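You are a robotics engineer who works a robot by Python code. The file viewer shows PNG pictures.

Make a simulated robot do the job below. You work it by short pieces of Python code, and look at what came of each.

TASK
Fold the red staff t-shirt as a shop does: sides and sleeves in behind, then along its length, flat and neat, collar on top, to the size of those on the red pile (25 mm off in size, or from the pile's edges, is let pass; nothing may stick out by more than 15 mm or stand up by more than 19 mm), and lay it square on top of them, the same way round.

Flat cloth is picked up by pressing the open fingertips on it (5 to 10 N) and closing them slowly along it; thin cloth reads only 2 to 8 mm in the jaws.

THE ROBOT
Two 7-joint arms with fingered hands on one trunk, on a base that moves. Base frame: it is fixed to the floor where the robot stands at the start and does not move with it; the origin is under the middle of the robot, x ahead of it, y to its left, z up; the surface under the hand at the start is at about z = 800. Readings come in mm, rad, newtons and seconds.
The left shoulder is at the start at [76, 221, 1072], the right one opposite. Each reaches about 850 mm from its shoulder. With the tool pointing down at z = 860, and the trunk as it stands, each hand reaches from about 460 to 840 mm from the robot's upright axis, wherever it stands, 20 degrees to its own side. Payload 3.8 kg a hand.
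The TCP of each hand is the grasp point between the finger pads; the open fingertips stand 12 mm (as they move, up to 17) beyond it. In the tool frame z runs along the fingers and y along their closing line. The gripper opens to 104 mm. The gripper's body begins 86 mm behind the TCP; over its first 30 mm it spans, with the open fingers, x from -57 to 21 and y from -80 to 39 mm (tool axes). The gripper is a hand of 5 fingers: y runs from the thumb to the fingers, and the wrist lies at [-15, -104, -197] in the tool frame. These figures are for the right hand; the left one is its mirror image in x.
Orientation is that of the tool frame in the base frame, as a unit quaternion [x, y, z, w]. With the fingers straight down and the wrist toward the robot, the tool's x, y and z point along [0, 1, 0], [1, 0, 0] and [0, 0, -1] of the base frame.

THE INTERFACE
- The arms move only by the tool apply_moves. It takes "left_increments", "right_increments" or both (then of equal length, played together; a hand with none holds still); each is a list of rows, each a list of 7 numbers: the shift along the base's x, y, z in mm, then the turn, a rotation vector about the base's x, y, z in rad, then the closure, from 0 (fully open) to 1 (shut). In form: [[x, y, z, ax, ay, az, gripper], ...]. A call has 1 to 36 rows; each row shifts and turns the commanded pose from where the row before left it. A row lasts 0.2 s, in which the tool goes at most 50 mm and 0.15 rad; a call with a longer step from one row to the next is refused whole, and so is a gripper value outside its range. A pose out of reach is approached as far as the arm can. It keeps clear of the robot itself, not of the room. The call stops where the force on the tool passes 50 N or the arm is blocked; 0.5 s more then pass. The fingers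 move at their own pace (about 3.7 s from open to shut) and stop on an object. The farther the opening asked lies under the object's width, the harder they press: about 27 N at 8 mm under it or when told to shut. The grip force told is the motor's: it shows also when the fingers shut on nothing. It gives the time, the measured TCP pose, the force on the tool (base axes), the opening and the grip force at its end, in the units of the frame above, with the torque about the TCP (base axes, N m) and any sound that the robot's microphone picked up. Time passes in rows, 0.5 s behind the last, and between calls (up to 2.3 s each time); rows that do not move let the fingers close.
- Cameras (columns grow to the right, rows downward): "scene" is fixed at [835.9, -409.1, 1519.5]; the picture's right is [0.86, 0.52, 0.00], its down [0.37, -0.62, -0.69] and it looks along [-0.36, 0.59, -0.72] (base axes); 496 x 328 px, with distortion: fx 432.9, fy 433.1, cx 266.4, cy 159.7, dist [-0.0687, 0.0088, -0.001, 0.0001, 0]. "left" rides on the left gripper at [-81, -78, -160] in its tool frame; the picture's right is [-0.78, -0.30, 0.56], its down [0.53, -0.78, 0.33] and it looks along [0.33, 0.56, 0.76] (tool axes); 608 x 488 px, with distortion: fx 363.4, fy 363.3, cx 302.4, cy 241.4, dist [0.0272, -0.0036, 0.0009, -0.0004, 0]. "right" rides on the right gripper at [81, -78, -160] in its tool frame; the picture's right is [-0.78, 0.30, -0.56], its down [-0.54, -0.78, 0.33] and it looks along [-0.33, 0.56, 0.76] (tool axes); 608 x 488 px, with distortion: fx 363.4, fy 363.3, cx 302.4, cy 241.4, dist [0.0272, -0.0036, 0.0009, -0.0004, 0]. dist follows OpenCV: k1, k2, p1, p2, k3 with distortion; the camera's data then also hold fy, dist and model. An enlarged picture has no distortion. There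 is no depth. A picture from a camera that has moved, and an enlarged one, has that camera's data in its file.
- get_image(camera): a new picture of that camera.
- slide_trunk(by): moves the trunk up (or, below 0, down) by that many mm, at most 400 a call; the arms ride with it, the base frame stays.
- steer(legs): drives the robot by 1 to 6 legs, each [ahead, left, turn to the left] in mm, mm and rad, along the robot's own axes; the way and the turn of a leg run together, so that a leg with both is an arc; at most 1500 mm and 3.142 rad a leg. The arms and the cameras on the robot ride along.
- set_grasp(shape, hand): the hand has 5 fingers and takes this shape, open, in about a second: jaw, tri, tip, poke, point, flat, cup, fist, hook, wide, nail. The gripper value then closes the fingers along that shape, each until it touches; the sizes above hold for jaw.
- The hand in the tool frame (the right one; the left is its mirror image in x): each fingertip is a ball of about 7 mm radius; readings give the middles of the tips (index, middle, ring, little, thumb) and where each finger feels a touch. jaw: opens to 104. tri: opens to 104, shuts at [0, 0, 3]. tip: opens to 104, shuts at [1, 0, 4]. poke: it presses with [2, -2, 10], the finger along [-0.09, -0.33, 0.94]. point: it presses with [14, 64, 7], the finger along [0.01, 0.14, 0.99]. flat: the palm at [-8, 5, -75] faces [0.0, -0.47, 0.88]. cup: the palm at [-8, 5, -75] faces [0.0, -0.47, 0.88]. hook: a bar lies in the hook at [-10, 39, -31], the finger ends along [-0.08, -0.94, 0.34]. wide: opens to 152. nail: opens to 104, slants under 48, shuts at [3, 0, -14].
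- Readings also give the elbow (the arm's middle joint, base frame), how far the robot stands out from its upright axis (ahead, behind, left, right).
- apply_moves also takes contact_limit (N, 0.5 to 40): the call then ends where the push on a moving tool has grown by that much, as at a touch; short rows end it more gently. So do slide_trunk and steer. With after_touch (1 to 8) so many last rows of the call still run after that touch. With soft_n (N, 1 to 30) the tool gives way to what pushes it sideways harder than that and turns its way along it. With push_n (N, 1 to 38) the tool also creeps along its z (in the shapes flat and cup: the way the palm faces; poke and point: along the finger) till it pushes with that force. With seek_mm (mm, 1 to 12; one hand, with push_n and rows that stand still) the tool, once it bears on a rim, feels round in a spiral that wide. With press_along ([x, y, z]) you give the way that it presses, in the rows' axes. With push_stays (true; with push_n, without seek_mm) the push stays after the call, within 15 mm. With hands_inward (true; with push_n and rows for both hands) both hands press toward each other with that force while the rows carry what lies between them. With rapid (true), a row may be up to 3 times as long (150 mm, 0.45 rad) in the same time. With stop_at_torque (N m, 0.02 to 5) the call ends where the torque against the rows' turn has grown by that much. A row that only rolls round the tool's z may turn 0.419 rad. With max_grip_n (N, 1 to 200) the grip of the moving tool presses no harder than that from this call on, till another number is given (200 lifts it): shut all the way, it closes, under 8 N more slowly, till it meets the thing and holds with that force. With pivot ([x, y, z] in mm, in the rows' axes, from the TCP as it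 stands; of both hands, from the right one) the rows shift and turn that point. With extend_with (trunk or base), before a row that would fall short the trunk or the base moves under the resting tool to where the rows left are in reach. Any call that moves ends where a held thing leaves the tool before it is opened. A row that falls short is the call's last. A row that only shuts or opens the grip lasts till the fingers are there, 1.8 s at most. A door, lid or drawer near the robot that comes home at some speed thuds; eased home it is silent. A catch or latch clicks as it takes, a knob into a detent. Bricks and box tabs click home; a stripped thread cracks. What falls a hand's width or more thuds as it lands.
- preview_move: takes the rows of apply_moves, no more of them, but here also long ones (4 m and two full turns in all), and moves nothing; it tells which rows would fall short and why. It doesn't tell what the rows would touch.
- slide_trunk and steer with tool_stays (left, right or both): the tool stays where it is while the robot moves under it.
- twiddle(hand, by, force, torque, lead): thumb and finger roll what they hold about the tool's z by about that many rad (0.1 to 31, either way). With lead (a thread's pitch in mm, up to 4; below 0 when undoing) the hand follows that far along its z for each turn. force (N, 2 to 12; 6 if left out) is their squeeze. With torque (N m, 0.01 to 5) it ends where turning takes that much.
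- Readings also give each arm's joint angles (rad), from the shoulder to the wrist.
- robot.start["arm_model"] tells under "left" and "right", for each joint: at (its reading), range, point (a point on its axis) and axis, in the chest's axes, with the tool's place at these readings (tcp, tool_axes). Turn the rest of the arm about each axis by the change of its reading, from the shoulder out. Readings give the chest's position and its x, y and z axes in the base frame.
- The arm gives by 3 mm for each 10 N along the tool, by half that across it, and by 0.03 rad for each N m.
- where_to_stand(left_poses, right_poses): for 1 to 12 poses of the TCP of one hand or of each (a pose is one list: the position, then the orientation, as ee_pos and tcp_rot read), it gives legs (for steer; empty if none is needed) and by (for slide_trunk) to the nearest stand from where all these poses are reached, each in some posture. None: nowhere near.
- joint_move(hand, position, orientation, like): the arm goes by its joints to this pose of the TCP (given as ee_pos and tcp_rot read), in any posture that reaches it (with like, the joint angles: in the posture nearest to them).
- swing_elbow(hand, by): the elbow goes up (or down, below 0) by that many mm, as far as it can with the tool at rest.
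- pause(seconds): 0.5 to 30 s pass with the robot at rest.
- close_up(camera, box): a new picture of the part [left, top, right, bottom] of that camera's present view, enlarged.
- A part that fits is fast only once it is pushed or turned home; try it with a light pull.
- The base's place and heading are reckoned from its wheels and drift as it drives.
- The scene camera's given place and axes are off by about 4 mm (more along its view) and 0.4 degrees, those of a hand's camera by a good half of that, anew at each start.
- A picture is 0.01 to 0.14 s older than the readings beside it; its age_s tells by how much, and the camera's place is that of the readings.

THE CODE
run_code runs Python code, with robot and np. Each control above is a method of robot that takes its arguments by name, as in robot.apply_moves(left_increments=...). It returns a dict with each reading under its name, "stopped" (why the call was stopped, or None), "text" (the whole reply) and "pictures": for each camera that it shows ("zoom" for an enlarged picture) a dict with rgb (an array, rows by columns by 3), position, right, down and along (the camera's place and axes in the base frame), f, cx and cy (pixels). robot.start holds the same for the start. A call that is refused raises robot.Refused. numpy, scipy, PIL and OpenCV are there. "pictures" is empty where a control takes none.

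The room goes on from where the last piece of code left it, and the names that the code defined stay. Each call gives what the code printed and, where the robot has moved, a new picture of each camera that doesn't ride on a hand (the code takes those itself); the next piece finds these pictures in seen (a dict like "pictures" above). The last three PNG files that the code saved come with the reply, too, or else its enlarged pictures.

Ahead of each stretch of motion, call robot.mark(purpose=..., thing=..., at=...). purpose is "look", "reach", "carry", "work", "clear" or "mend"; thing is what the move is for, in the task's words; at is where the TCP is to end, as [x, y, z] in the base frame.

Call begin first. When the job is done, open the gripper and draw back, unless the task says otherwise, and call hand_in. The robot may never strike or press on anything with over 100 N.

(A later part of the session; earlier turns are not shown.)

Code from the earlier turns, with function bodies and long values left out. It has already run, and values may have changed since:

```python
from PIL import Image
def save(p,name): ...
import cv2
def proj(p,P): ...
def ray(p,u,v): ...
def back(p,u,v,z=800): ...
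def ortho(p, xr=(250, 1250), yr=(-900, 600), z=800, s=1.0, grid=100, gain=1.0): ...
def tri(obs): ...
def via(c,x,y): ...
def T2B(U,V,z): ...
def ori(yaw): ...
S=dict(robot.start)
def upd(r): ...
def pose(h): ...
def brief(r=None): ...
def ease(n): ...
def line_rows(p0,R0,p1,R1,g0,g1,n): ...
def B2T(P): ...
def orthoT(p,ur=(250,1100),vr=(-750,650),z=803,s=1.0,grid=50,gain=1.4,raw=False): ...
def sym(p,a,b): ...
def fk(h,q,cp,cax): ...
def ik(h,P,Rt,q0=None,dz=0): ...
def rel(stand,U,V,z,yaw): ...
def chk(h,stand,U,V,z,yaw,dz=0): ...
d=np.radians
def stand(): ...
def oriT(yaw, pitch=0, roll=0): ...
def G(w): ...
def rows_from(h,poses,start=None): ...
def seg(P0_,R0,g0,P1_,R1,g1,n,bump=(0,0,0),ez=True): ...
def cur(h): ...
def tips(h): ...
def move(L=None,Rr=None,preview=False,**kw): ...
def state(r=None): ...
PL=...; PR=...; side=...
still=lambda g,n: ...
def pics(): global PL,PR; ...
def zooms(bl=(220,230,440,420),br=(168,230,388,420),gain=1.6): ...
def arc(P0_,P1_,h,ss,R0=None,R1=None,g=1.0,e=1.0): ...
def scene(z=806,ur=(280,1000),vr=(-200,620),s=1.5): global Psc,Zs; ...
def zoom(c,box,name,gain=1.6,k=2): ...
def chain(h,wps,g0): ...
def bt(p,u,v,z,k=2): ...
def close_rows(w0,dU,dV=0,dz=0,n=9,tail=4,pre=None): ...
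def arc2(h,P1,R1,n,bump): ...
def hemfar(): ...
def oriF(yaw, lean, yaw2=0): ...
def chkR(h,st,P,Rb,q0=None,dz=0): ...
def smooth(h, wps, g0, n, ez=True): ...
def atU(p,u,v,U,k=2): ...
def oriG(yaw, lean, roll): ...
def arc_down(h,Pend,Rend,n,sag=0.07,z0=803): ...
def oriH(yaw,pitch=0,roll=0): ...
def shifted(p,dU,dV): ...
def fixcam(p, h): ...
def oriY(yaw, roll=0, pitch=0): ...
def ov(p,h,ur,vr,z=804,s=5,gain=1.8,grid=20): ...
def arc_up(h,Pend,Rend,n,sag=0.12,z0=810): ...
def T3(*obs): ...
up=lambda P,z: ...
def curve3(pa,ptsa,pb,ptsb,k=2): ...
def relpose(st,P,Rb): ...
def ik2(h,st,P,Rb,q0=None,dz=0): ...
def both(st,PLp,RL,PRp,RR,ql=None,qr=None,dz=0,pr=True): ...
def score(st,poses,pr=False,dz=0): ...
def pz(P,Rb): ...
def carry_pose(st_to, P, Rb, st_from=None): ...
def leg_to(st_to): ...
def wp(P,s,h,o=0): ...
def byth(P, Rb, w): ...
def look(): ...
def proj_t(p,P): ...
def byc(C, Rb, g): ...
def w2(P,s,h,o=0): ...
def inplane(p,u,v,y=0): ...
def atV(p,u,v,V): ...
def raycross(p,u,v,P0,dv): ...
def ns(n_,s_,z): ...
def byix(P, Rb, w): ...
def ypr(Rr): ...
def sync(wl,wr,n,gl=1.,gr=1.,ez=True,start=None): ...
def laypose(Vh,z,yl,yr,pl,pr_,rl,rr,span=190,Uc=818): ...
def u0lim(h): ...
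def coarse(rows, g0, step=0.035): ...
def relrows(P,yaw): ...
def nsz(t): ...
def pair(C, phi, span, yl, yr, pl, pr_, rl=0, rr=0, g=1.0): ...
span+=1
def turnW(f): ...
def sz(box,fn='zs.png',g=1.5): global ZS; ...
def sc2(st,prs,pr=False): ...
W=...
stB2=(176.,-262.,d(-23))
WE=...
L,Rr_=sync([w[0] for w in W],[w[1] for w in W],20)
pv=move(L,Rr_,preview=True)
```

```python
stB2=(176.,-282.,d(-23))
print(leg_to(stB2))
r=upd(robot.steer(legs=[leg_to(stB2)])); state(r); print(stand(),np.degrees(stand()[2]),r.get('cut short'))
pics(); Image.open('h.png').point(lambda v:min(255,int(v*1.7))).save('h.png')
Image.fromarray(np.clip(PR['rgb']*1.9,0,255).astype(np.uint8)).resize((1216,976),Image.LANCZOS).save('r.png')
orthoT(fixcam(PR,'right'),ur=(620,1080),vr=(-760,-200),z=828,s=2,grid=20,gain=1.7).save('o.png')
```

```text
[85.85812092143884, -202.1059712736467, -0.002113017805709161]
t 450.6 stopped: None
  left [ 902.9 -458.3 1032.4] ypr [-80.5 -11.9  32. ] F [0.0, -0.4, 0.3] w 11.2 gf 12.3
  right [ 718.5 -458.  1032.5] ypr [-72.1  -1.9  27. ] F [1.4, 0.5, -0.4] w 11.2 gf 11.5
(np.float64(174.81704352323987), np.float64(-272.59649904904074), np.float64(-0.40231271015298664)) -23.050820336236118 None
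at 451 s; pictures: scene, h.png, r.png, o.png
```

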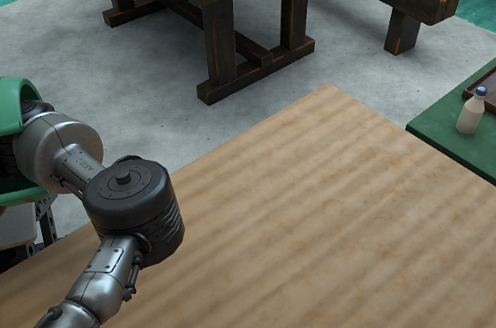

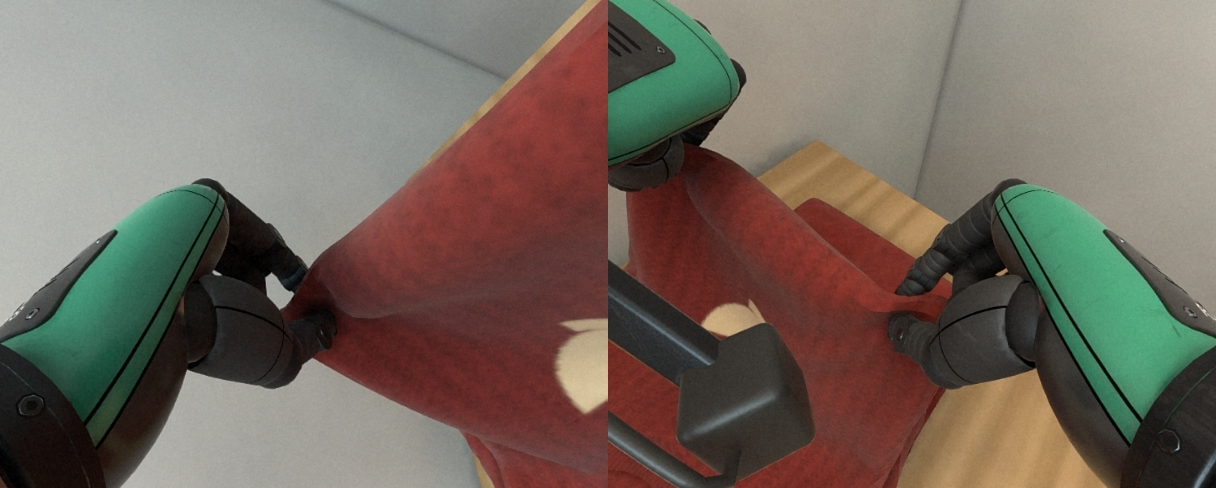

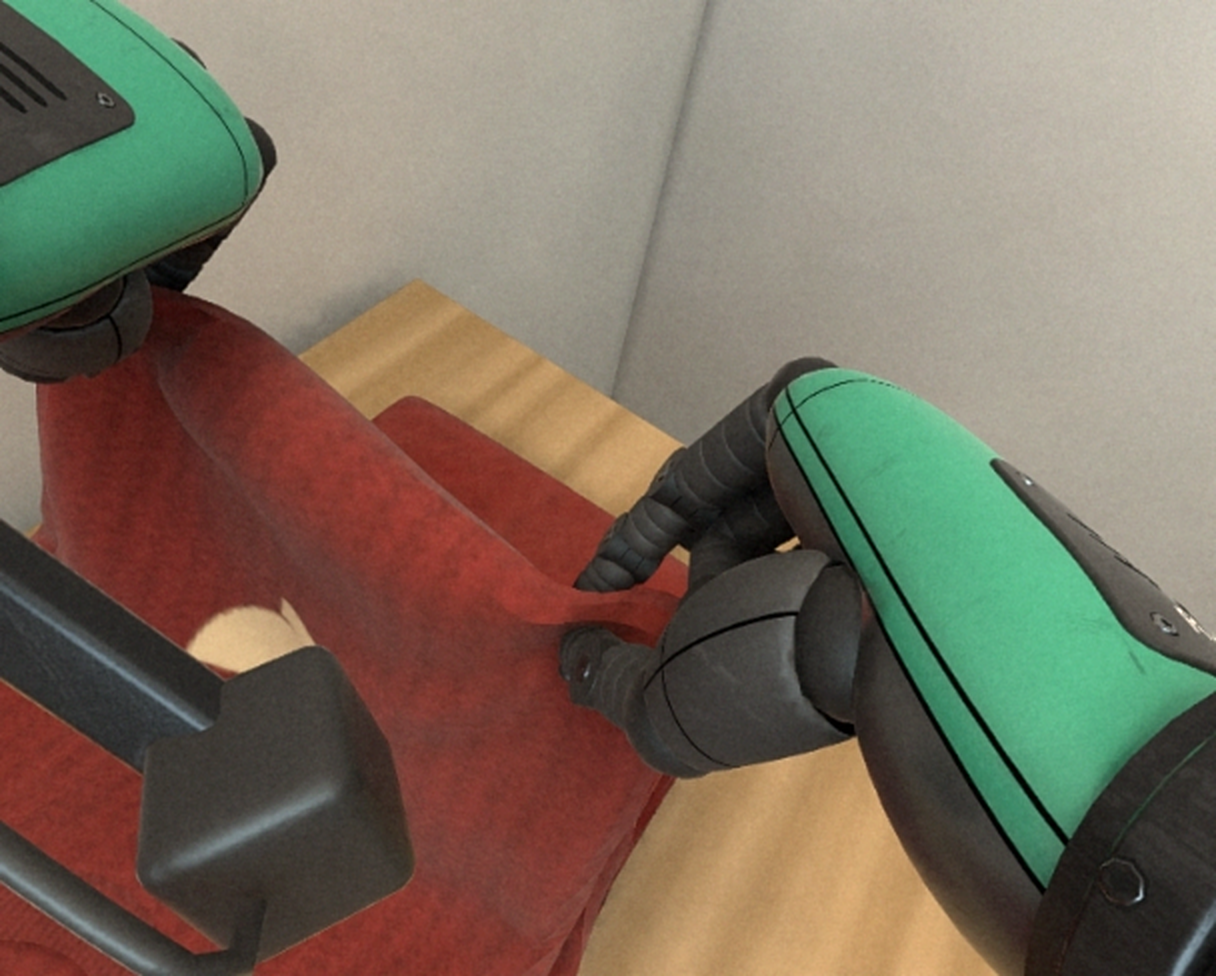

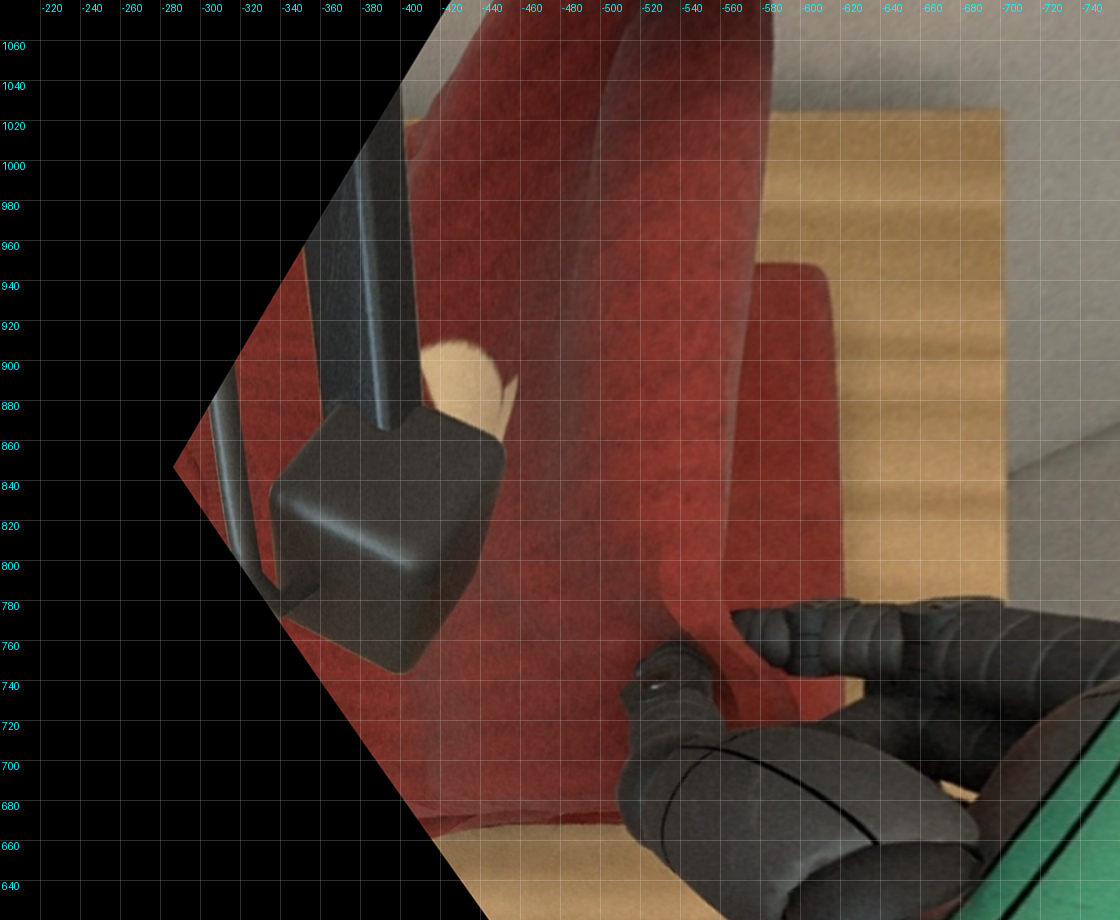

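```python
def prev(W,n,g=None):
    L,Rr_=sync([w[0] for w in W],[w[1] for w in W],n)
    t=robot.preview_move(left_increments=rows_from('left',L),right_increments=rows_from('right',Rr_))['text']
    return '\n'.join(l for l in t.split('\n') if 'fingertips' not in l)
for pl,rl,Ve in [(6,32,-598),(0,40,-600),(-5,45,-600),(-10,40,-612)]:
    WE=[pair((812,-535,965),-90,span,8,18,10,0,35,27),pair((814,-585,895),-90,span,6,18,(pl+10)/2,-6,(rl+35)/2,27),pair((814,Ve,862),-90,span,5,18,pl,-12,rl,27)]
    print(pl,rl,Ve,prev(WE,10))
QL,QR=np.array(S['left_joint angles']),np.array(S['right_joint angles']); print(QL,QR,stand(),S['chest position'],S['stands out'])
for st in [stand(),(163,-290,d(-36)),(168,-310,d(-31))]:
    print(st); sc2(st,[pair((812,-458,1030),-90,span,10,18,12,2,32,27),pair((812,-545,950),-90,span,8,18,10,0,35,27),pair((814,-602,856),-90,span,5,18,-10,-18,35,27),pair((814,-622,860),-90,span,5,18,-10,-18,35,27)],pr=True)
```

```text
6 32 -598 every row is in reach
0 40 -600 every row is in reach
-5 45 -600 every row is in reach
-10 40 -612 left hand would fall short: row 9, 10 (row 9: the arm is stretched; short by 4.0 mm and 0.017 rad; the last pose is in reach with the trunk moved by -100.0 mm; with extend_with the robot looks for a place from which the rows are in reach)
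[ 2.044  0.63  -1.62   1.314  1.463 -0.737 -0.339] [ 2.323  0.213 -1.749  1.651  1.272 -1.599  2.398] (np.float64(174.81704352323987), np.float64(-272.59649904904074), np.float64(-0.40231271015298664)) [111.7, -337.6, 1081.9] [760.0, 350.0, 440.0, 330.0]
(np.float64(174.81704352323987), np.float64(-272.59649904904074), np.float64(-0.40231271015298664))
  L e0 m0.96j2 ch462 el[ 338.  353. 1059.] q[ 1.7  0.6 -1.1  1.3  1.1 -1.  -0.4] | R e0 m0.30j6 ch359 el[ 345. -262. 1182.] q[ 2.2  0.2 -1.6  1.7  1.2 -1.7  2.4] | gap 91
  L e0 m0.67j2 ch421 el[ 359.  274. 1015.] q[ 1.5  0.3 -1.   1.1  0.9 -0.9 -0.5] | R e0 m0.33j6 ch404 el[ 346. -334. 1087.] q[ 1.9  0.5 -1.5  1.8  0.9 -1.7  2.2] | gap 90
  L e14 m0.15j2 ch334 el[ 351.  121. 1056.] q[ 1.7 -0.3 -1.3  0.2  1.2 -0.8 -0.9] | R e0 m0.53j6 ch450 el[ 316. -372.  996.] q[ 1.5  0.6 -1.2  1.7  0.9 -1.5  2. ] | gap 94
  L e24 m0.13j2 ch330 el[ 349.  115. 1056.] q[ 1.7 -0.3 -1.4  0.2  1.2 -0.7 -0.8] | R e0 m0.55j6 ch458 el[ 311. -380.  998.] q[ 1.5  0.7 -1.2  1.7  0.9 -1.5  2. ] | gap 96
(163, -290, np.float64(-0.6283185307179586))
  L e0 m0.95j4 ch502 el[ 254.  454. 1062.] q[ 1.7  1.  -1.1  1.6  1.2 -1.  -0.4] | R e0 m0.26j2 ch327 el[ 345. -152. 1166.] q[ 2.1 -0.1 -1.5  1.3  1.1 -1.6  2.2] | gap 91
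  L e0 m1.05j6 ch474 el[ 302.  395. 1005.] q[ 1.4  0.7 -0.9  1.4  0.9 -1.  -0.4] | R e0 m0.41j6 ch375 el[ 369. -217. 1079.] q[ 1.8  0.1 -1.4  1.5  0.8 -1.6  2.1] | gap 90
  L e0 m0.71j2 ch425 el[ 354.  287. 1004.] q[ 1.5  0.3 -1.   0.9  0.8 -1.1 -0.6] | R e0 m0.58j6 ch406 el[ 358. -254. 1000.] q[ 1.5  0.2 -1.3  1.4  0.8 -1.4  1.9] | gap 97
  L e0 m0.63j2 ch414 el[ 361.  262. 1016.] q[ 1.6  0.2 -1.   0.7  0.8 -1.  -0.7] | R e0 m0.59j6 ch411 el[ 358. -261. 1002.] q[ 1.5  0.2 -1.2  1.3  0.8 -1.4  1.9] | gap 97
(168, -310, np.float64(-0.5410520681182421))
  L e0 m0.98j4 ch497 el[ 273.  438. 1064.] q[ 1.7  0.9 -1.1  1.5  1.2 -1.  -0.4] | R e0 m0.33j6 ch329 el[ 346. -174. 1177.] q[ 2.2 -0.1 -1.6  1.4  1.1 -1.7  2.3] | gap 91
  L e0 m1.03j2 ch465 el[ 317.  374. 1003.] q[ 1.5  0.6 -0.9  1.4  0.9 -1.  -0.4] | R e0 m0.36j6 ch378 el[ 368. -246. 1091.] q[ 1.9  0.2 -1.5  1.6  0.8 -1.6  2.2] | gap 90
  L e0 m0.63j2 ch413 el[ 359.  263. 1007.] q[ 1.5  0.2 -1.   0.8  0.8 -1.  -0.7] | R e0 m0.53j6 ch418 el[ 351. -290.  998.] q[ 1.5  0.3 -1.3  1.5  0.8 -1.5  2. ] | gap 97
  L e0 m0.54j2 ch402 el[ 364.  237. 1021.] q[ 1.6  0.1 -1.1  0.7  0.8 -1.  -0.7] | R e0 m0.54j6 ch424 el[ 349. -299. 1000.] q[ 1.5  0.4 -1.2  1.5  0.8 -1.5  2. ] | gap 97
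at 451 s; pictures: scene
```

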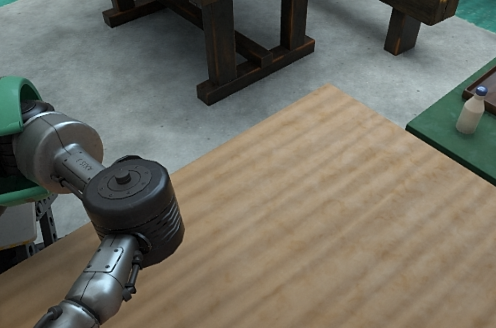

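```python
stB3=(163.,-290.,d(-35))
r=upd(robot.steer(legs=[leg_to(stB3)],tool_stays='both')); state(r); print(stand(),np.degrees(stand()[2]),r.get('cut short'))
pics(); Image.open('h.png').point(lambda v:min(255,int(v*1.7))).save('h.png')
orthoT(fixcam(PR,'right'),ur=(620,1080),vr=(-760,-200),z=828,s=2,grid=20,gain=1.7).save('o.png')
WE=[pair((813,-535,965),-90,span,8,16,8,0,33,27),pair((815,-582,897),-90,span,6,14,-2,-10,32,27),pair((816,-596,866),-90,span,5,13,-8,-16,32,27)]
print(prev(WE,12))
```

```text
t 453.6 stopped: None
  left [ 904.3 -452.8 1032.7] ypr [-80.2 -11.8  32.3] F [-0.1, -0.5, 0.1] w 11.2 gf 12.5
  right [ 719.6 -453.6 1032.8] ypr [-71.7  -1.7  26.9] F [1.3, 0.0, -0.3] w 11.2 gf 11.6
(np.float64(159.88184706674755), np.float64(-290.48112671656514), np.float64(-0.6023127101529867)) -34.50997623885259 None
every row is in reach
at 454 s; pictures: scene, h.png, o.png
```

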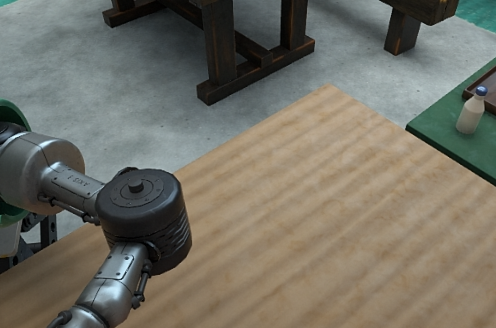

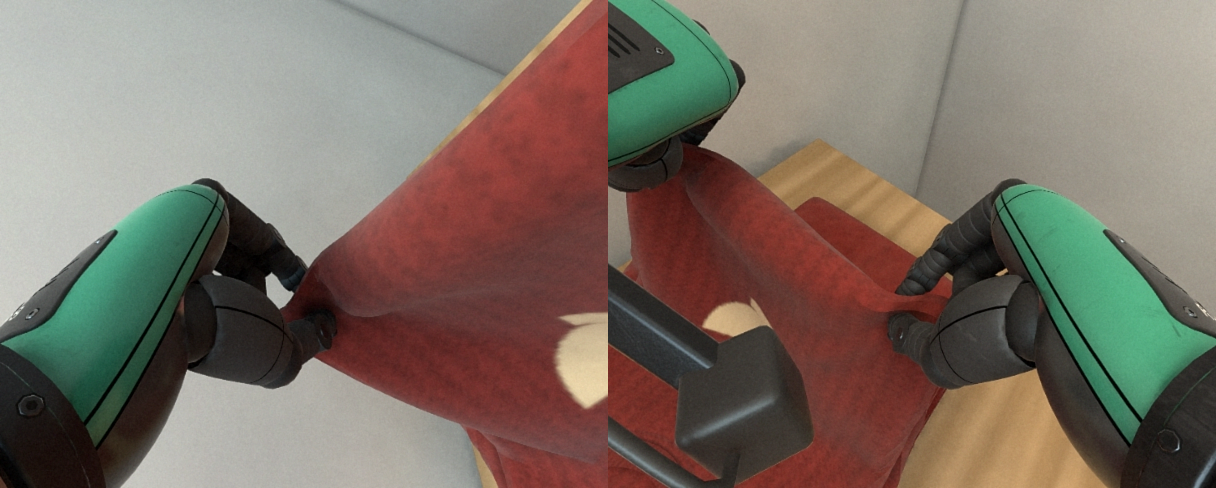

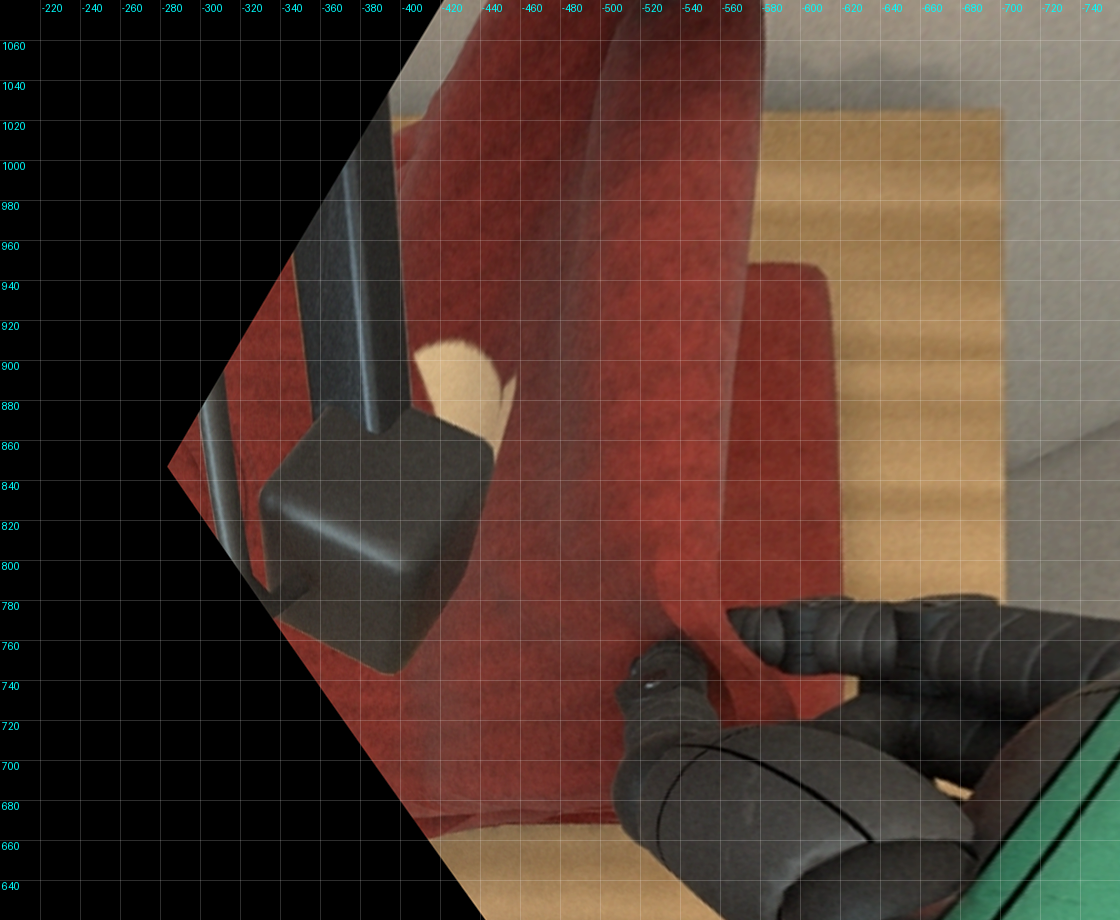

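```python
WE=[pair((813,-528,970),-89.5,span,8,16,8,0,33,27),pair((815,-572,905),-89,span,6,14,-2,-10,32,27),pair((815,-586,872),-88.5,span,5,13,-8,-16,32,27)]
L,Rr_=sync([w[0] for w in WE],[w[1] for w in WE],16)
pv=move(L,Rr_,preview=True); print(pv)
if pv.startswith('every'):
    r=move(L,Rr_)
    pics(); Image.open('h.png').point(lambda v:min(255,int(v*1.7))).save('h.png')
    Image.fromarray(np.clip(PR['rgb']*1.9,0,255).astype(np.uint8)).resize((1216,976),Image.LANCZOS).save('r.png')
    ov(PR,'right',(620,1040),(-720,-300),z=840,s=2.5,gain=1.7).save('o.png')
```

```text
every row is in reach
t 457.4 stopped: None
  left [ 905.9 -583.8  874.3] ypr [-83.3   7.7  32. ] F [0.2, 0.0, 0.6] w 11.3 gf 12.2
  right [ 720.7 -589.4  873.9] ypr [-75.5  16.   27. ] F [1.5, 0.4, -0.3] w 11.2 gf 11.7
at 457 s; pictures: scene, h.png, r.png, o.png
```

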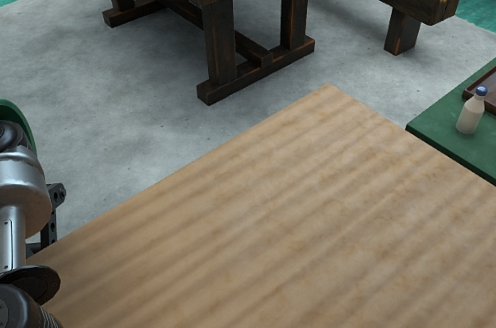

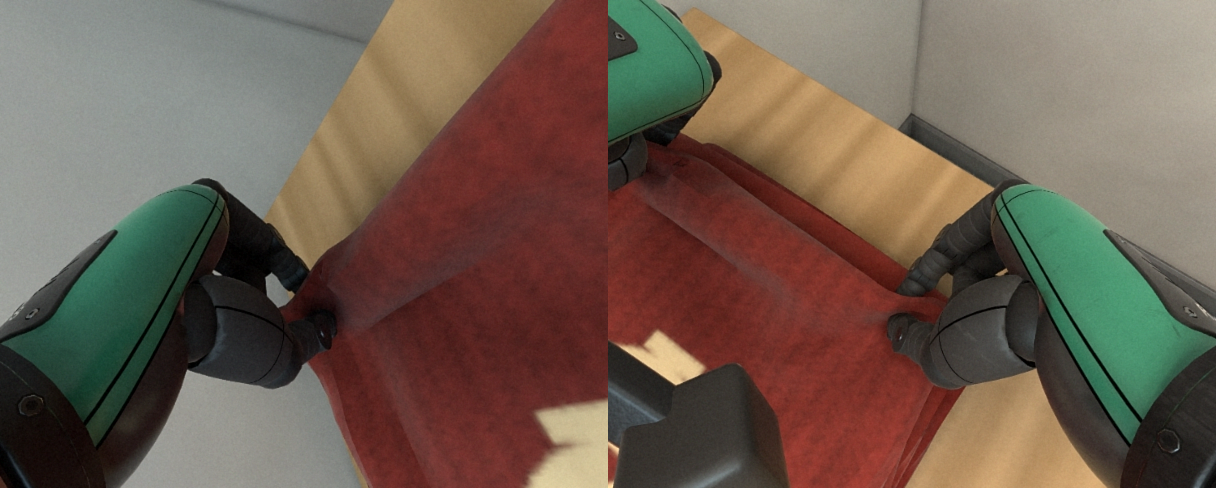

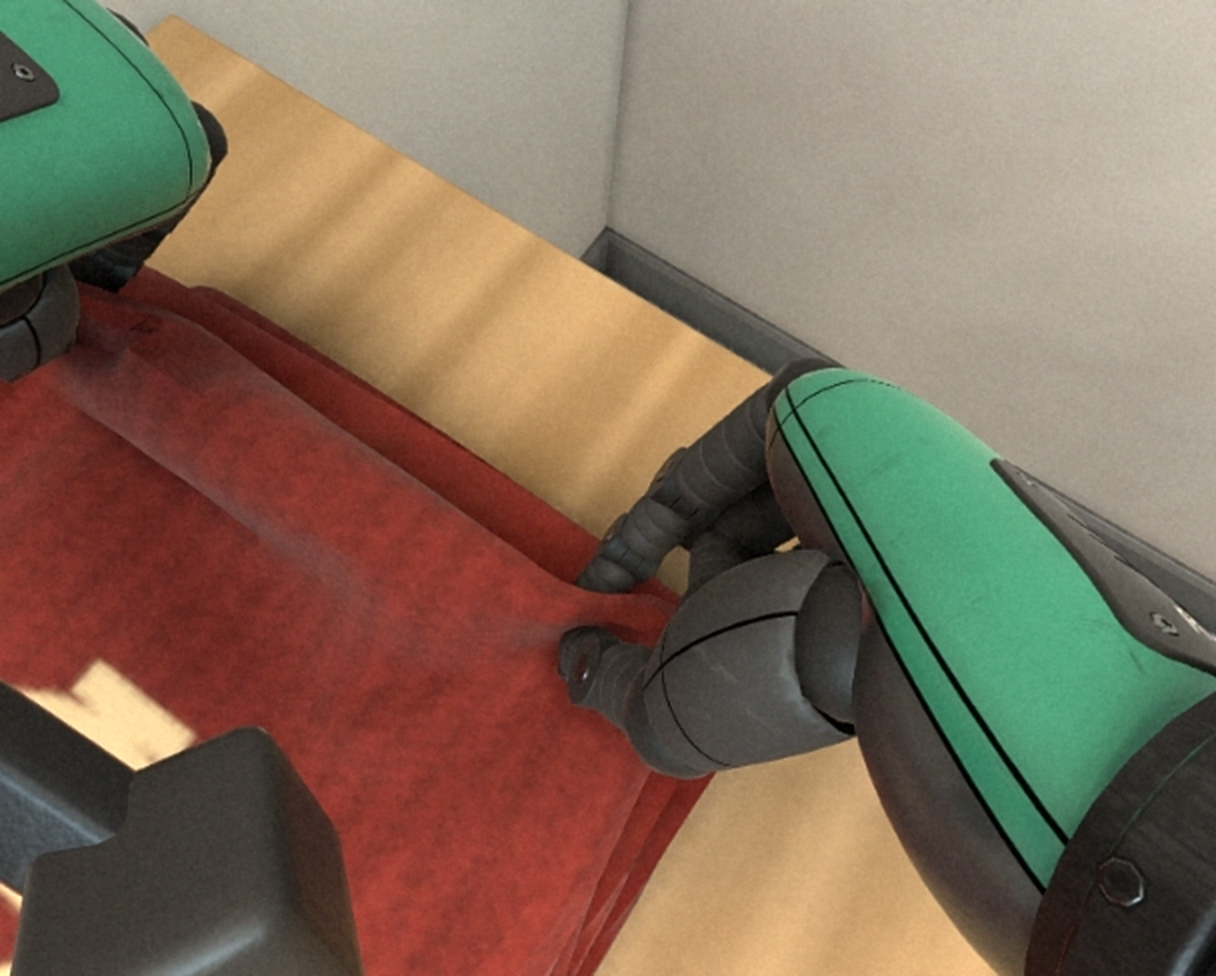

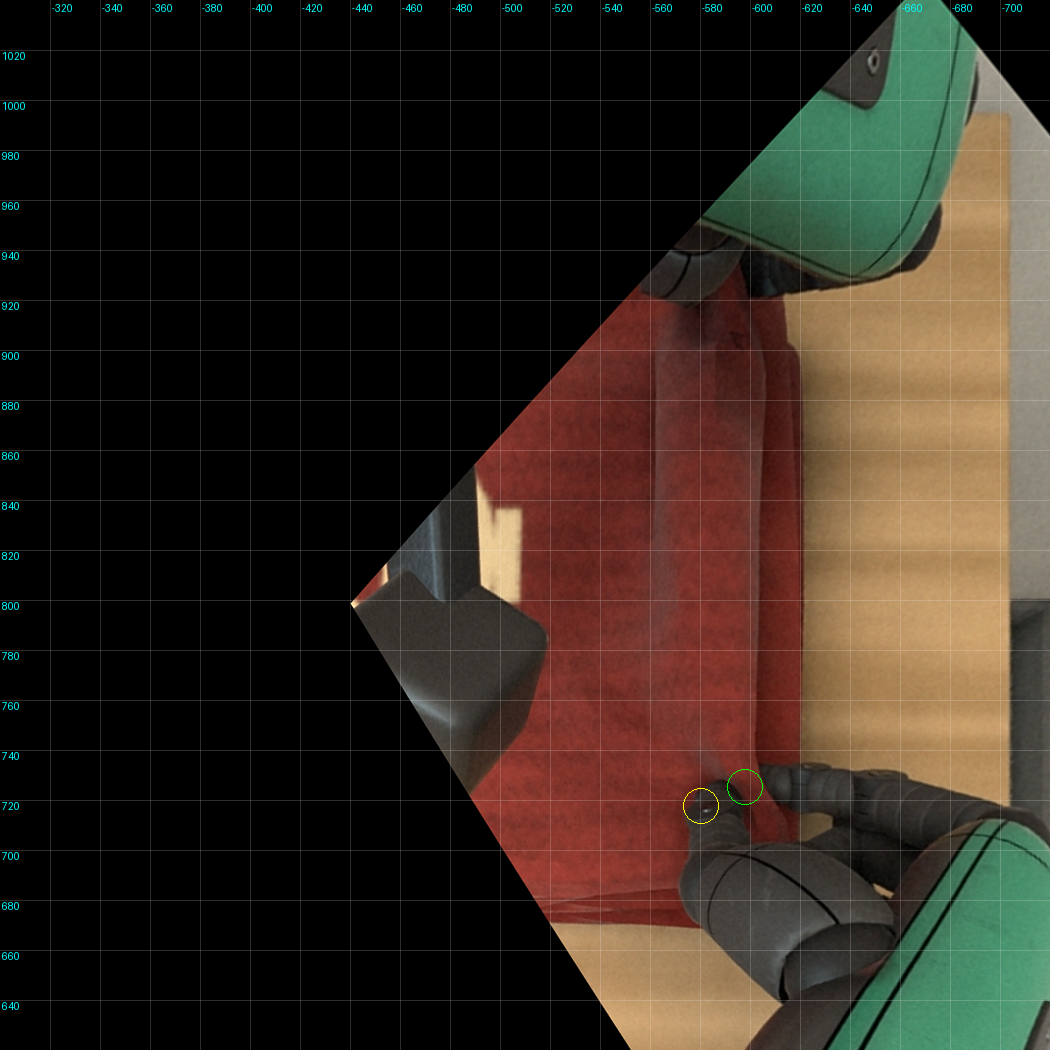

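```python
WE=[pair((816,-596,867),-88.5,span,5,12,-11,-19,32,27),pair((816,-602,858),-88.5,span,5,12,-14,-22,32,27)]
L,Rr_=sync([w[0] for w in WE],[w[1] for w in WE],6)
pv=move(L,Rr_,preview=True); print(pv)
if pv.startswith('every'):
    r=move(L,Rr_)
    pics(); Image.open('h.png').point(lambda v:min(255,int(v*1.7))).save('h.png')
    ov(PR,'right',(620,1040),(-720,-400),z=845,s=2.5,gain=1.7).save('o.png')
    print(tips('left')[[0,4]],tips('right')[[0,4]],B2T(PR['position']))
```

```text
every row is in reach
t 459.9 stopped: None
  left [ 907.4 -600.8  860.3] ypr [-83.5  14.   31.9] F [0.2, 0.4, 1.5] w 11.3 gf 12.3
  right [ 722.6 -605.7  861.2] ypr [-76.7  21.8  26.8] F [1.6, 0.2, 0.4] w 11.2 gf 12.3
[[ 909.52334249 -610.88191266  854.97178916]
 [ 905.90849826 -592.4897895   859.40154164]] [[ 726.62922498 -613.78279295  855.91519252]
 [ 719.75751752 -597.91877759  861.56520607]] [ 720.75708013 -601.1737448  1056.4       ]
at 460 s; pictures: scene, h.png, o.png
```

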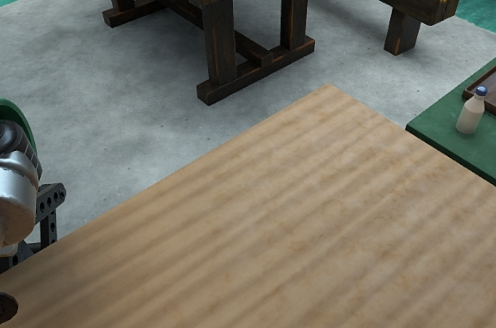

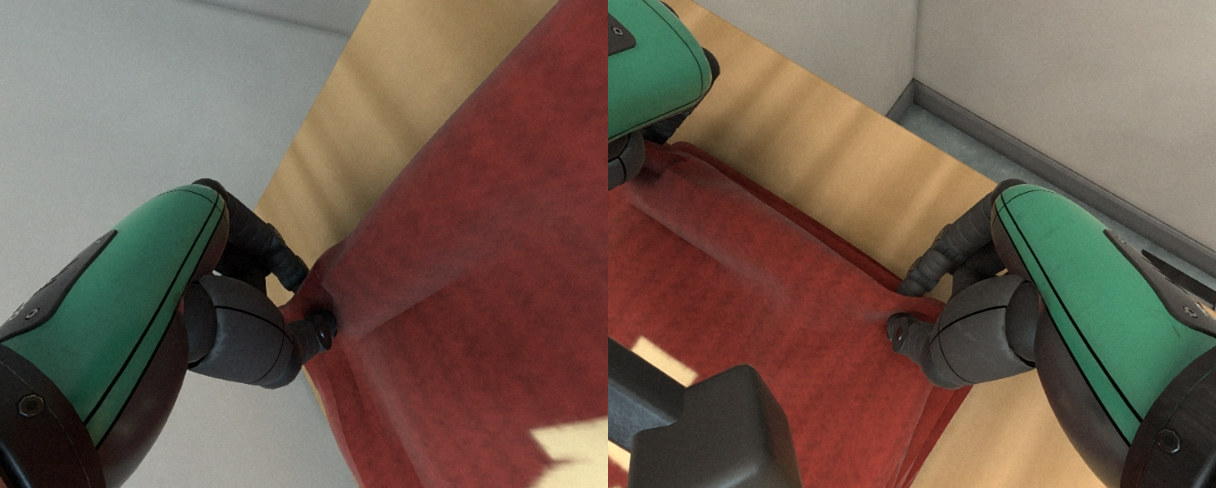

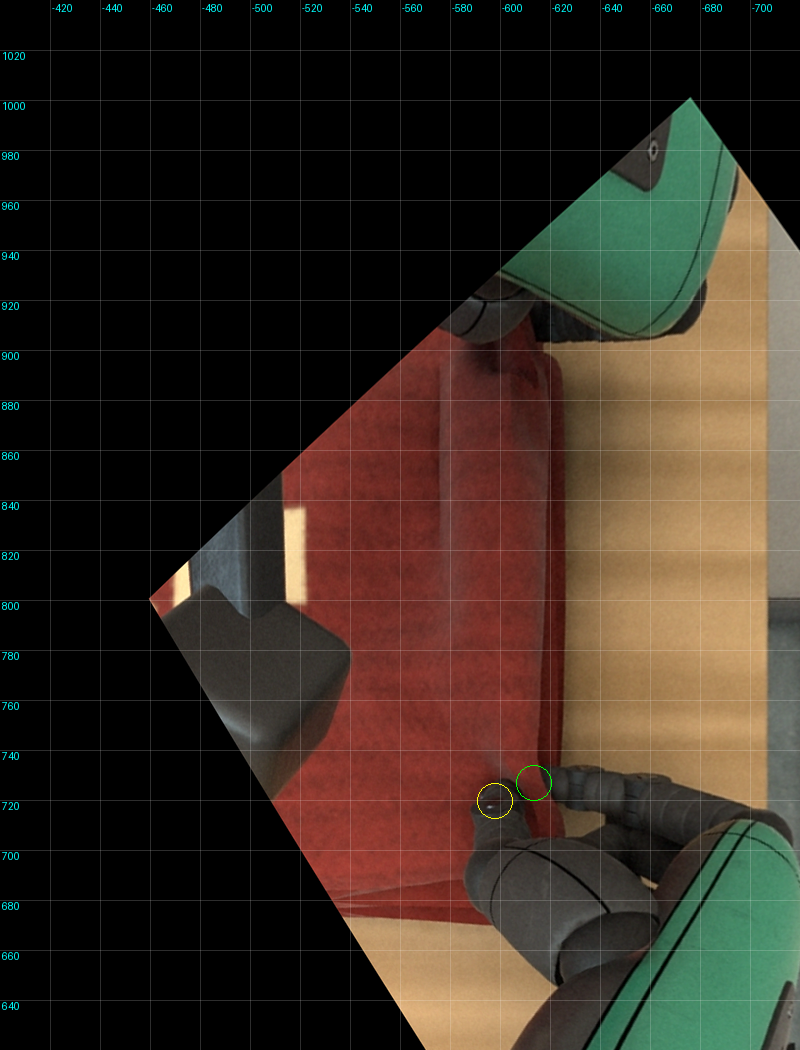

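```python
robot.mark(purpose='clear',thing='folded red staff t-shirt on the red pile',at=[float(v) for v in T2B(700,-560,1040)])
TLt,TRt=tips('left')[4],tips('right')[4]; Rl,Rr2=cur('left')[1],cur('right')[1]
def rel2(T,Rb):
    return [byth(T+[0,-dv,dz_],Rb,w) for w,dv,dz_ in [(14,0,0),(20,0,1),(26,1,3),(32,2,6),(38,3,11),(44,4,18)]]
L=rel2(TLt,Rl); Rr_=rel2(TRt,Rr2)
wl=[(L[-1][0]+[0,-2,35],Rl,G(44)),(np.array([870,-520,1000.]),oriH(-70,-14,25),G(44)),(np.array([800,-330,1090.]),oriH(-40,-22,10),G(44))]
wr=[(Rr_[-1][0]+[0,-2,35],Rr2,G(44)),(np.array([690,-600,1000.]),oriH(-55,-22,18),G(44)),(np.array([650,-570,1090.]),oriH(-15,-20,5),G(44))]
L2,R2=sync(wl,wr,18,G(44),G(44),start=(L[-1][:2],Rr_[-1][:2]))
def camview(h,P,Rb):
    s=-1 if h=='left' else 1; p=dict(PL if h=='left' else PR)
    p['position']=T2B(*P)+Rb.apply([81*s,-78,-160])
    p['right']=Rb.apply([-0.78,0.30*s,-0.56*s]); p['down']=Rb.apply([-0.54*s,-0.78,0.33]); p['along']=Rb.apply([-0.33*s,0.56,0.76])
    return np.round(B2T(p['position'])),[tuple(int(x) for x in proj_t(p,[u,v,850])) for u,v in [(672,-265),(950,-265),(950,-625),(680,-625)]]
print(camview('left',*wl[-1][:2]),camview('right',*wr[-1][:2]))
print(move(L+L2,Rr_+R2,preview=True))
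```

```text
(array([ 717., -400., 1252.]), [(543, 360), (296, 275), (349, -29), (674, -77)]) (array([ 651., -501., 1273.]), [(-120, 187), (-1, -75), (323, 78), (276, 276)])
left hand would fall short: row 6 (row 6: the arm is stretched; short by 8.0 mm and 0.0 rad; another posture of the arm reaches the last pose; with extend_with the robot looks for a place from which the rows are in reach)
left fingertips at the last pose, as now bent (base frame): [[669.0, -562.0, 1083.0], [674.0, -572.0, 1146.0], [688.0, -566.0, 1156.0], [698.0, -561.0, 1162.0], [659.0, -548.0, 1091.0]]
right fingertips at the last pose, as now bent (base frame): [[458.0, -742.0, 1083.0], [458.0, -759.0, 1144.0], [449.0, -774.0, 1151.0], [441.0, -784.0, 1154.0], [443.0, -735.0, 1090.0]]
at 460 s; pictures: scene
```

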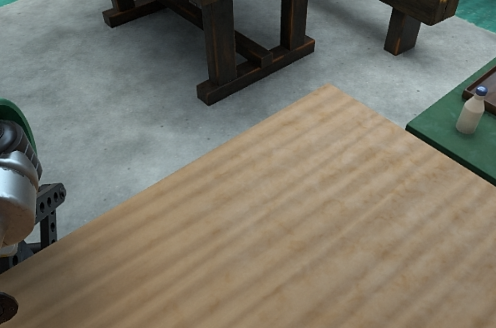

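```python
def campts(h,P,Rb,pts):
    s=-1 if h=='left' else 1
    C=np.array(P)+B2T(Rb.apply([81*s,-78,-160]))
    M=np.array([B2T(Rb.apply(v)) for v in ([-0.78,0.30*s,-0.56*s],[-0.54*s,-0.78,0.33],[-0.33*s,0.56,0.76])])
    X=(pts-C)@M.T; return C,np.c_[302.4+363*X[:,0]/X[:,2],241.4+363*X[:,1]/X[:,2]],X[:,2]
e=np.linspace(0,1,6)[:-1]; cs=np.array([(655,-245),(965,-245),(965,-640),(660,-640)],float)
outline=np.array([np.r_[cs[i]+(cs[(i+1)%4]-cs[i])*f,845] for i in range(4) for f in e])
rng=np.random.default_rng(0); out={}
for h,lo,hi in [('right',[480,-720,930,-70,-40,-30],[760,-380,1200,50,30,30]),('left',[520,-330,930,-95,-40,-30],[880,60,1200,-10,30,40])]:
    c_=[]
    for k in range(30000):
        x=rng.uniform(lo,hi); Rb=oriH(*x[3:]); C,uv,zz=campts(h,x[:3],Rb,outline)
        if zz.min()<50 or uv[:,0].min()<5 or uv[:,0].max()>603 or uv[:,1].min()<5 or uv[:,1].max()>483: continue
        u_=uv[:,0] if h=='right' else 608-uv[:,0]
        if np.any((u_>255)&(uv[:,1]>np.maximum(170,260-(u_-255)*0.8))): continue
        c_.append((cv2.contourArea(uv.astype(np.float32)),x,C))
    c_.sort(key=lambda t:-t[0]); out[h]=[]
    for ar,x,C in c_[:14]:
        A=ik2(h,stand(),x[:3],oriH(*x[3:]),np.array(S[h+'_joint angles']))
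        print(h,int(ar),np.round(x),np.round(C),'e',round(A['e']),'m',round(A['m'],2),'ch',round(A['chest']))
```

```text
right 55204 [ 563. -521. 1163.  -59.  -34.   30.] [ 575. -557. 1354.] e 0 m 0.37 ch 380
right 52903 [ 557. -614. 1198.  -26.  -26.   21.] [ 572. -600. 1392.] e 0 m 0.23 ch 416
right 52166 [ 525. -432. 1194.  -45.  -21.   15.] [ 543. -400. 1386.] e 0 m 0.25 ch 291
right 51868 [ 534. -408. 1174.  -51.  -17.   18.] [ 540. -373. 1366.] e 0 m 0.28 ch 266
right 50871 [ 543. -431. 1161.  -55.  -21.   27.] [ 537. -426. 1356.] e 0 m 0.36 ch 285
right 50746 [ 612. -508. 1190.   50.    0.  -27.] [ 451. -475. 1296.] e 0 m 0.56 ch 305
right 43269 [ 568. -677. 1154.   24.   -4.    3.] [ 477. -639. 1323.] e 0 m 0.39 ch 433
right 42927 [ 594. -719. 1150.    9.  -13.   25.] [ 557. -719. 1342.] e 0 m 0.23 ch 415
right 42252 [ 582. -618. 1197.   49.   16.  -18.] [ 414. -619. 1298.] e 0 m 0.63 ch 378
right 41353 [ 504. -474. 1176.   17.    2.  -25.] [ 385. -363. 1284.] e 0 m 0.37 ch 199
right 38267 [ 514. -413. 1170.   35.   18.  -28.] [ 343. -355. 1243.] e 0 m 0.37 ch 155
right 33064 [ 482. -527. 1184.   36.   19.  -23.] [ 311. -481. 1268.] e 0 m 0.33 ch 205
right 32889 [ 505. -711. 1145.   20.   -2.   14.] [ 424. -698. 1322.] e 0 m 0.36 ch 449
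right 32443 [ 501. -588. 1196.   49.   21.  -23.] [ 323. -585. 1278.] e 0 m 0.55 ch 302
left 59531 [ 630. -318. 1167.  -55.   14.   24.] [ 457. -314. 1258.] e 0 m 0.18 ch 265
left 58846 [ 638. -275. 1120.  -56.   14.   24.] [ 464. -267. 1209.] e 2 m 0.03 ch 277
left 53359 [ 633. -323. 1176.  -69.    9.   24.] [ 468. -286. 1276.] e 0 m 0.3 ch 277
left 51007 [ 650. -253. 1196.  -68.   22.   14.] [ 495. -183. 1293.] e 0 m 0.33 ch 329
left 50071 [ 624. -259. 1101.  -76.   23.   27.] [ 456. -185. 1168.] e 21 m 0.03 ch 311
left 49935 [ 820.  -84. 1145.  -51.   -6.  -13.] [ 750.  -65. 1327.] e 0 m 0.04 ch 512
left 46441 [ 570. -289. 1156.  -61.   17.   34.] [ 384. -275. 1216.] e 18 m 0.03 ch 202
left 45998 [ 648. -207. 1130.  -82.   29.   19.] [ 502.  -98. 1201.] e 0 m 0.21 ch 376
left 45743 [ 579. -294. 1142.  -70.   16.   34.] [ 398. -256. 1204.] e 21 m 0.03 ch 221
left 44909 [ 606. -257. 1142.  -60.   15.   23.] [ 436. -234. 1234.] e 0 m 0.04 ch 255
left 44701 [ 597. -255. 1159.  -75.   22.   26.] [ 429. -185. 1229.] e 0 m 0.03 ch 269
left 44616 [ 584. -262. 1098.  -78.   28.   33.] [ 410. -186. 1143.] e 56 m 0.03 ch 300
left 44309 [ 7.080e+02 -2.030e+02  1.176e+03 -9.200e+01  1.000e+00  2.600e+01] [ 567. -120. 1283.] e 0 m 0.32 ch 421
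left 44169 [ 621. -241. 1146.  -75.   16.   26.] [ 456. -176. 1228.] e 0 m 0.1 ch 297
at 460 s; pictures: none, as the robot has not moved
```

```python
def rel3(T,yaw,p0,p1,roll):
    st=[(14,0,0),(20,0,1),(26,1,3),(32,2,6),(38,2,11),(44,2,18)]
    return [byth(T+[0,-dv,dz_],oriH(yaw,p0+(p1-p0)*(i+1)/6,roll),w) for i,(w,dv,dz_) in enumerate(st)]
L=rel3(TLt,-83.5,-14,-4,32); Rr_=rel3(TRt,-76.6,-22,-16,27)
wl=[(L[-1][0]+[0,0,35],oriH(-83.5,-2,32),G(44)),(np.array([850,-480,1020.]),oriH(-86,0,29),G(44)),(np.array([715,-205,1176.]),oriH(-90,1,25),G(44))]
wr=[(Rr_[-1][0]+[0,0,35],oriH(-76,-16,27),G(44)),(np.array([670,-590,1020.]),oriH(-69,-24,28),G(44)),(np.array([565,-522,1163.]),oriH(-59,-33,30),G(44))]
L2,R2=sync(wl,wr,22,G(44),G(44),start=(L[-1][:2],Rr_[-1][:2]))
pv=move(L+L2,Rr_+R2,preview=True); print(pv)
robot.mark(purpose='clear',thing='folded red staff t-shirt on the red pile',at=[float(v) for v in T2B(565,-522,1163)])
if pv.startswith('every'):
    r=move(L+L2,Rr_+R2)
    pics(); Image.open('h.png').point(lambda v:min(255,int(v*1.6))).save('h.png')
    ov(PR,'right',(620,1010),(-690,-210),z=845,s=2.5,gain=1.7).save('o.png')
    ov(PL,'left',(620,1010),(-690,-210),z=845,s=2.5,gain=1.7).save('o2.png')
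```

```text
every row is in reach
t 466.2 stopped: None
  left [ 714.5 -205.2 1176.3] ypr [-90.4  -0.7  25. ] F [-0.1, -0.2, 0.5] w 43.7 gf 0.1
  right [ 565.  -522.5 1162.3] ypr [-59.   33.   30.1] F [0.9, -0.4, -0.3] w 43.7 gf 0.1
at 466 s; pictures: scene, h.png, o.png, o2.png
```

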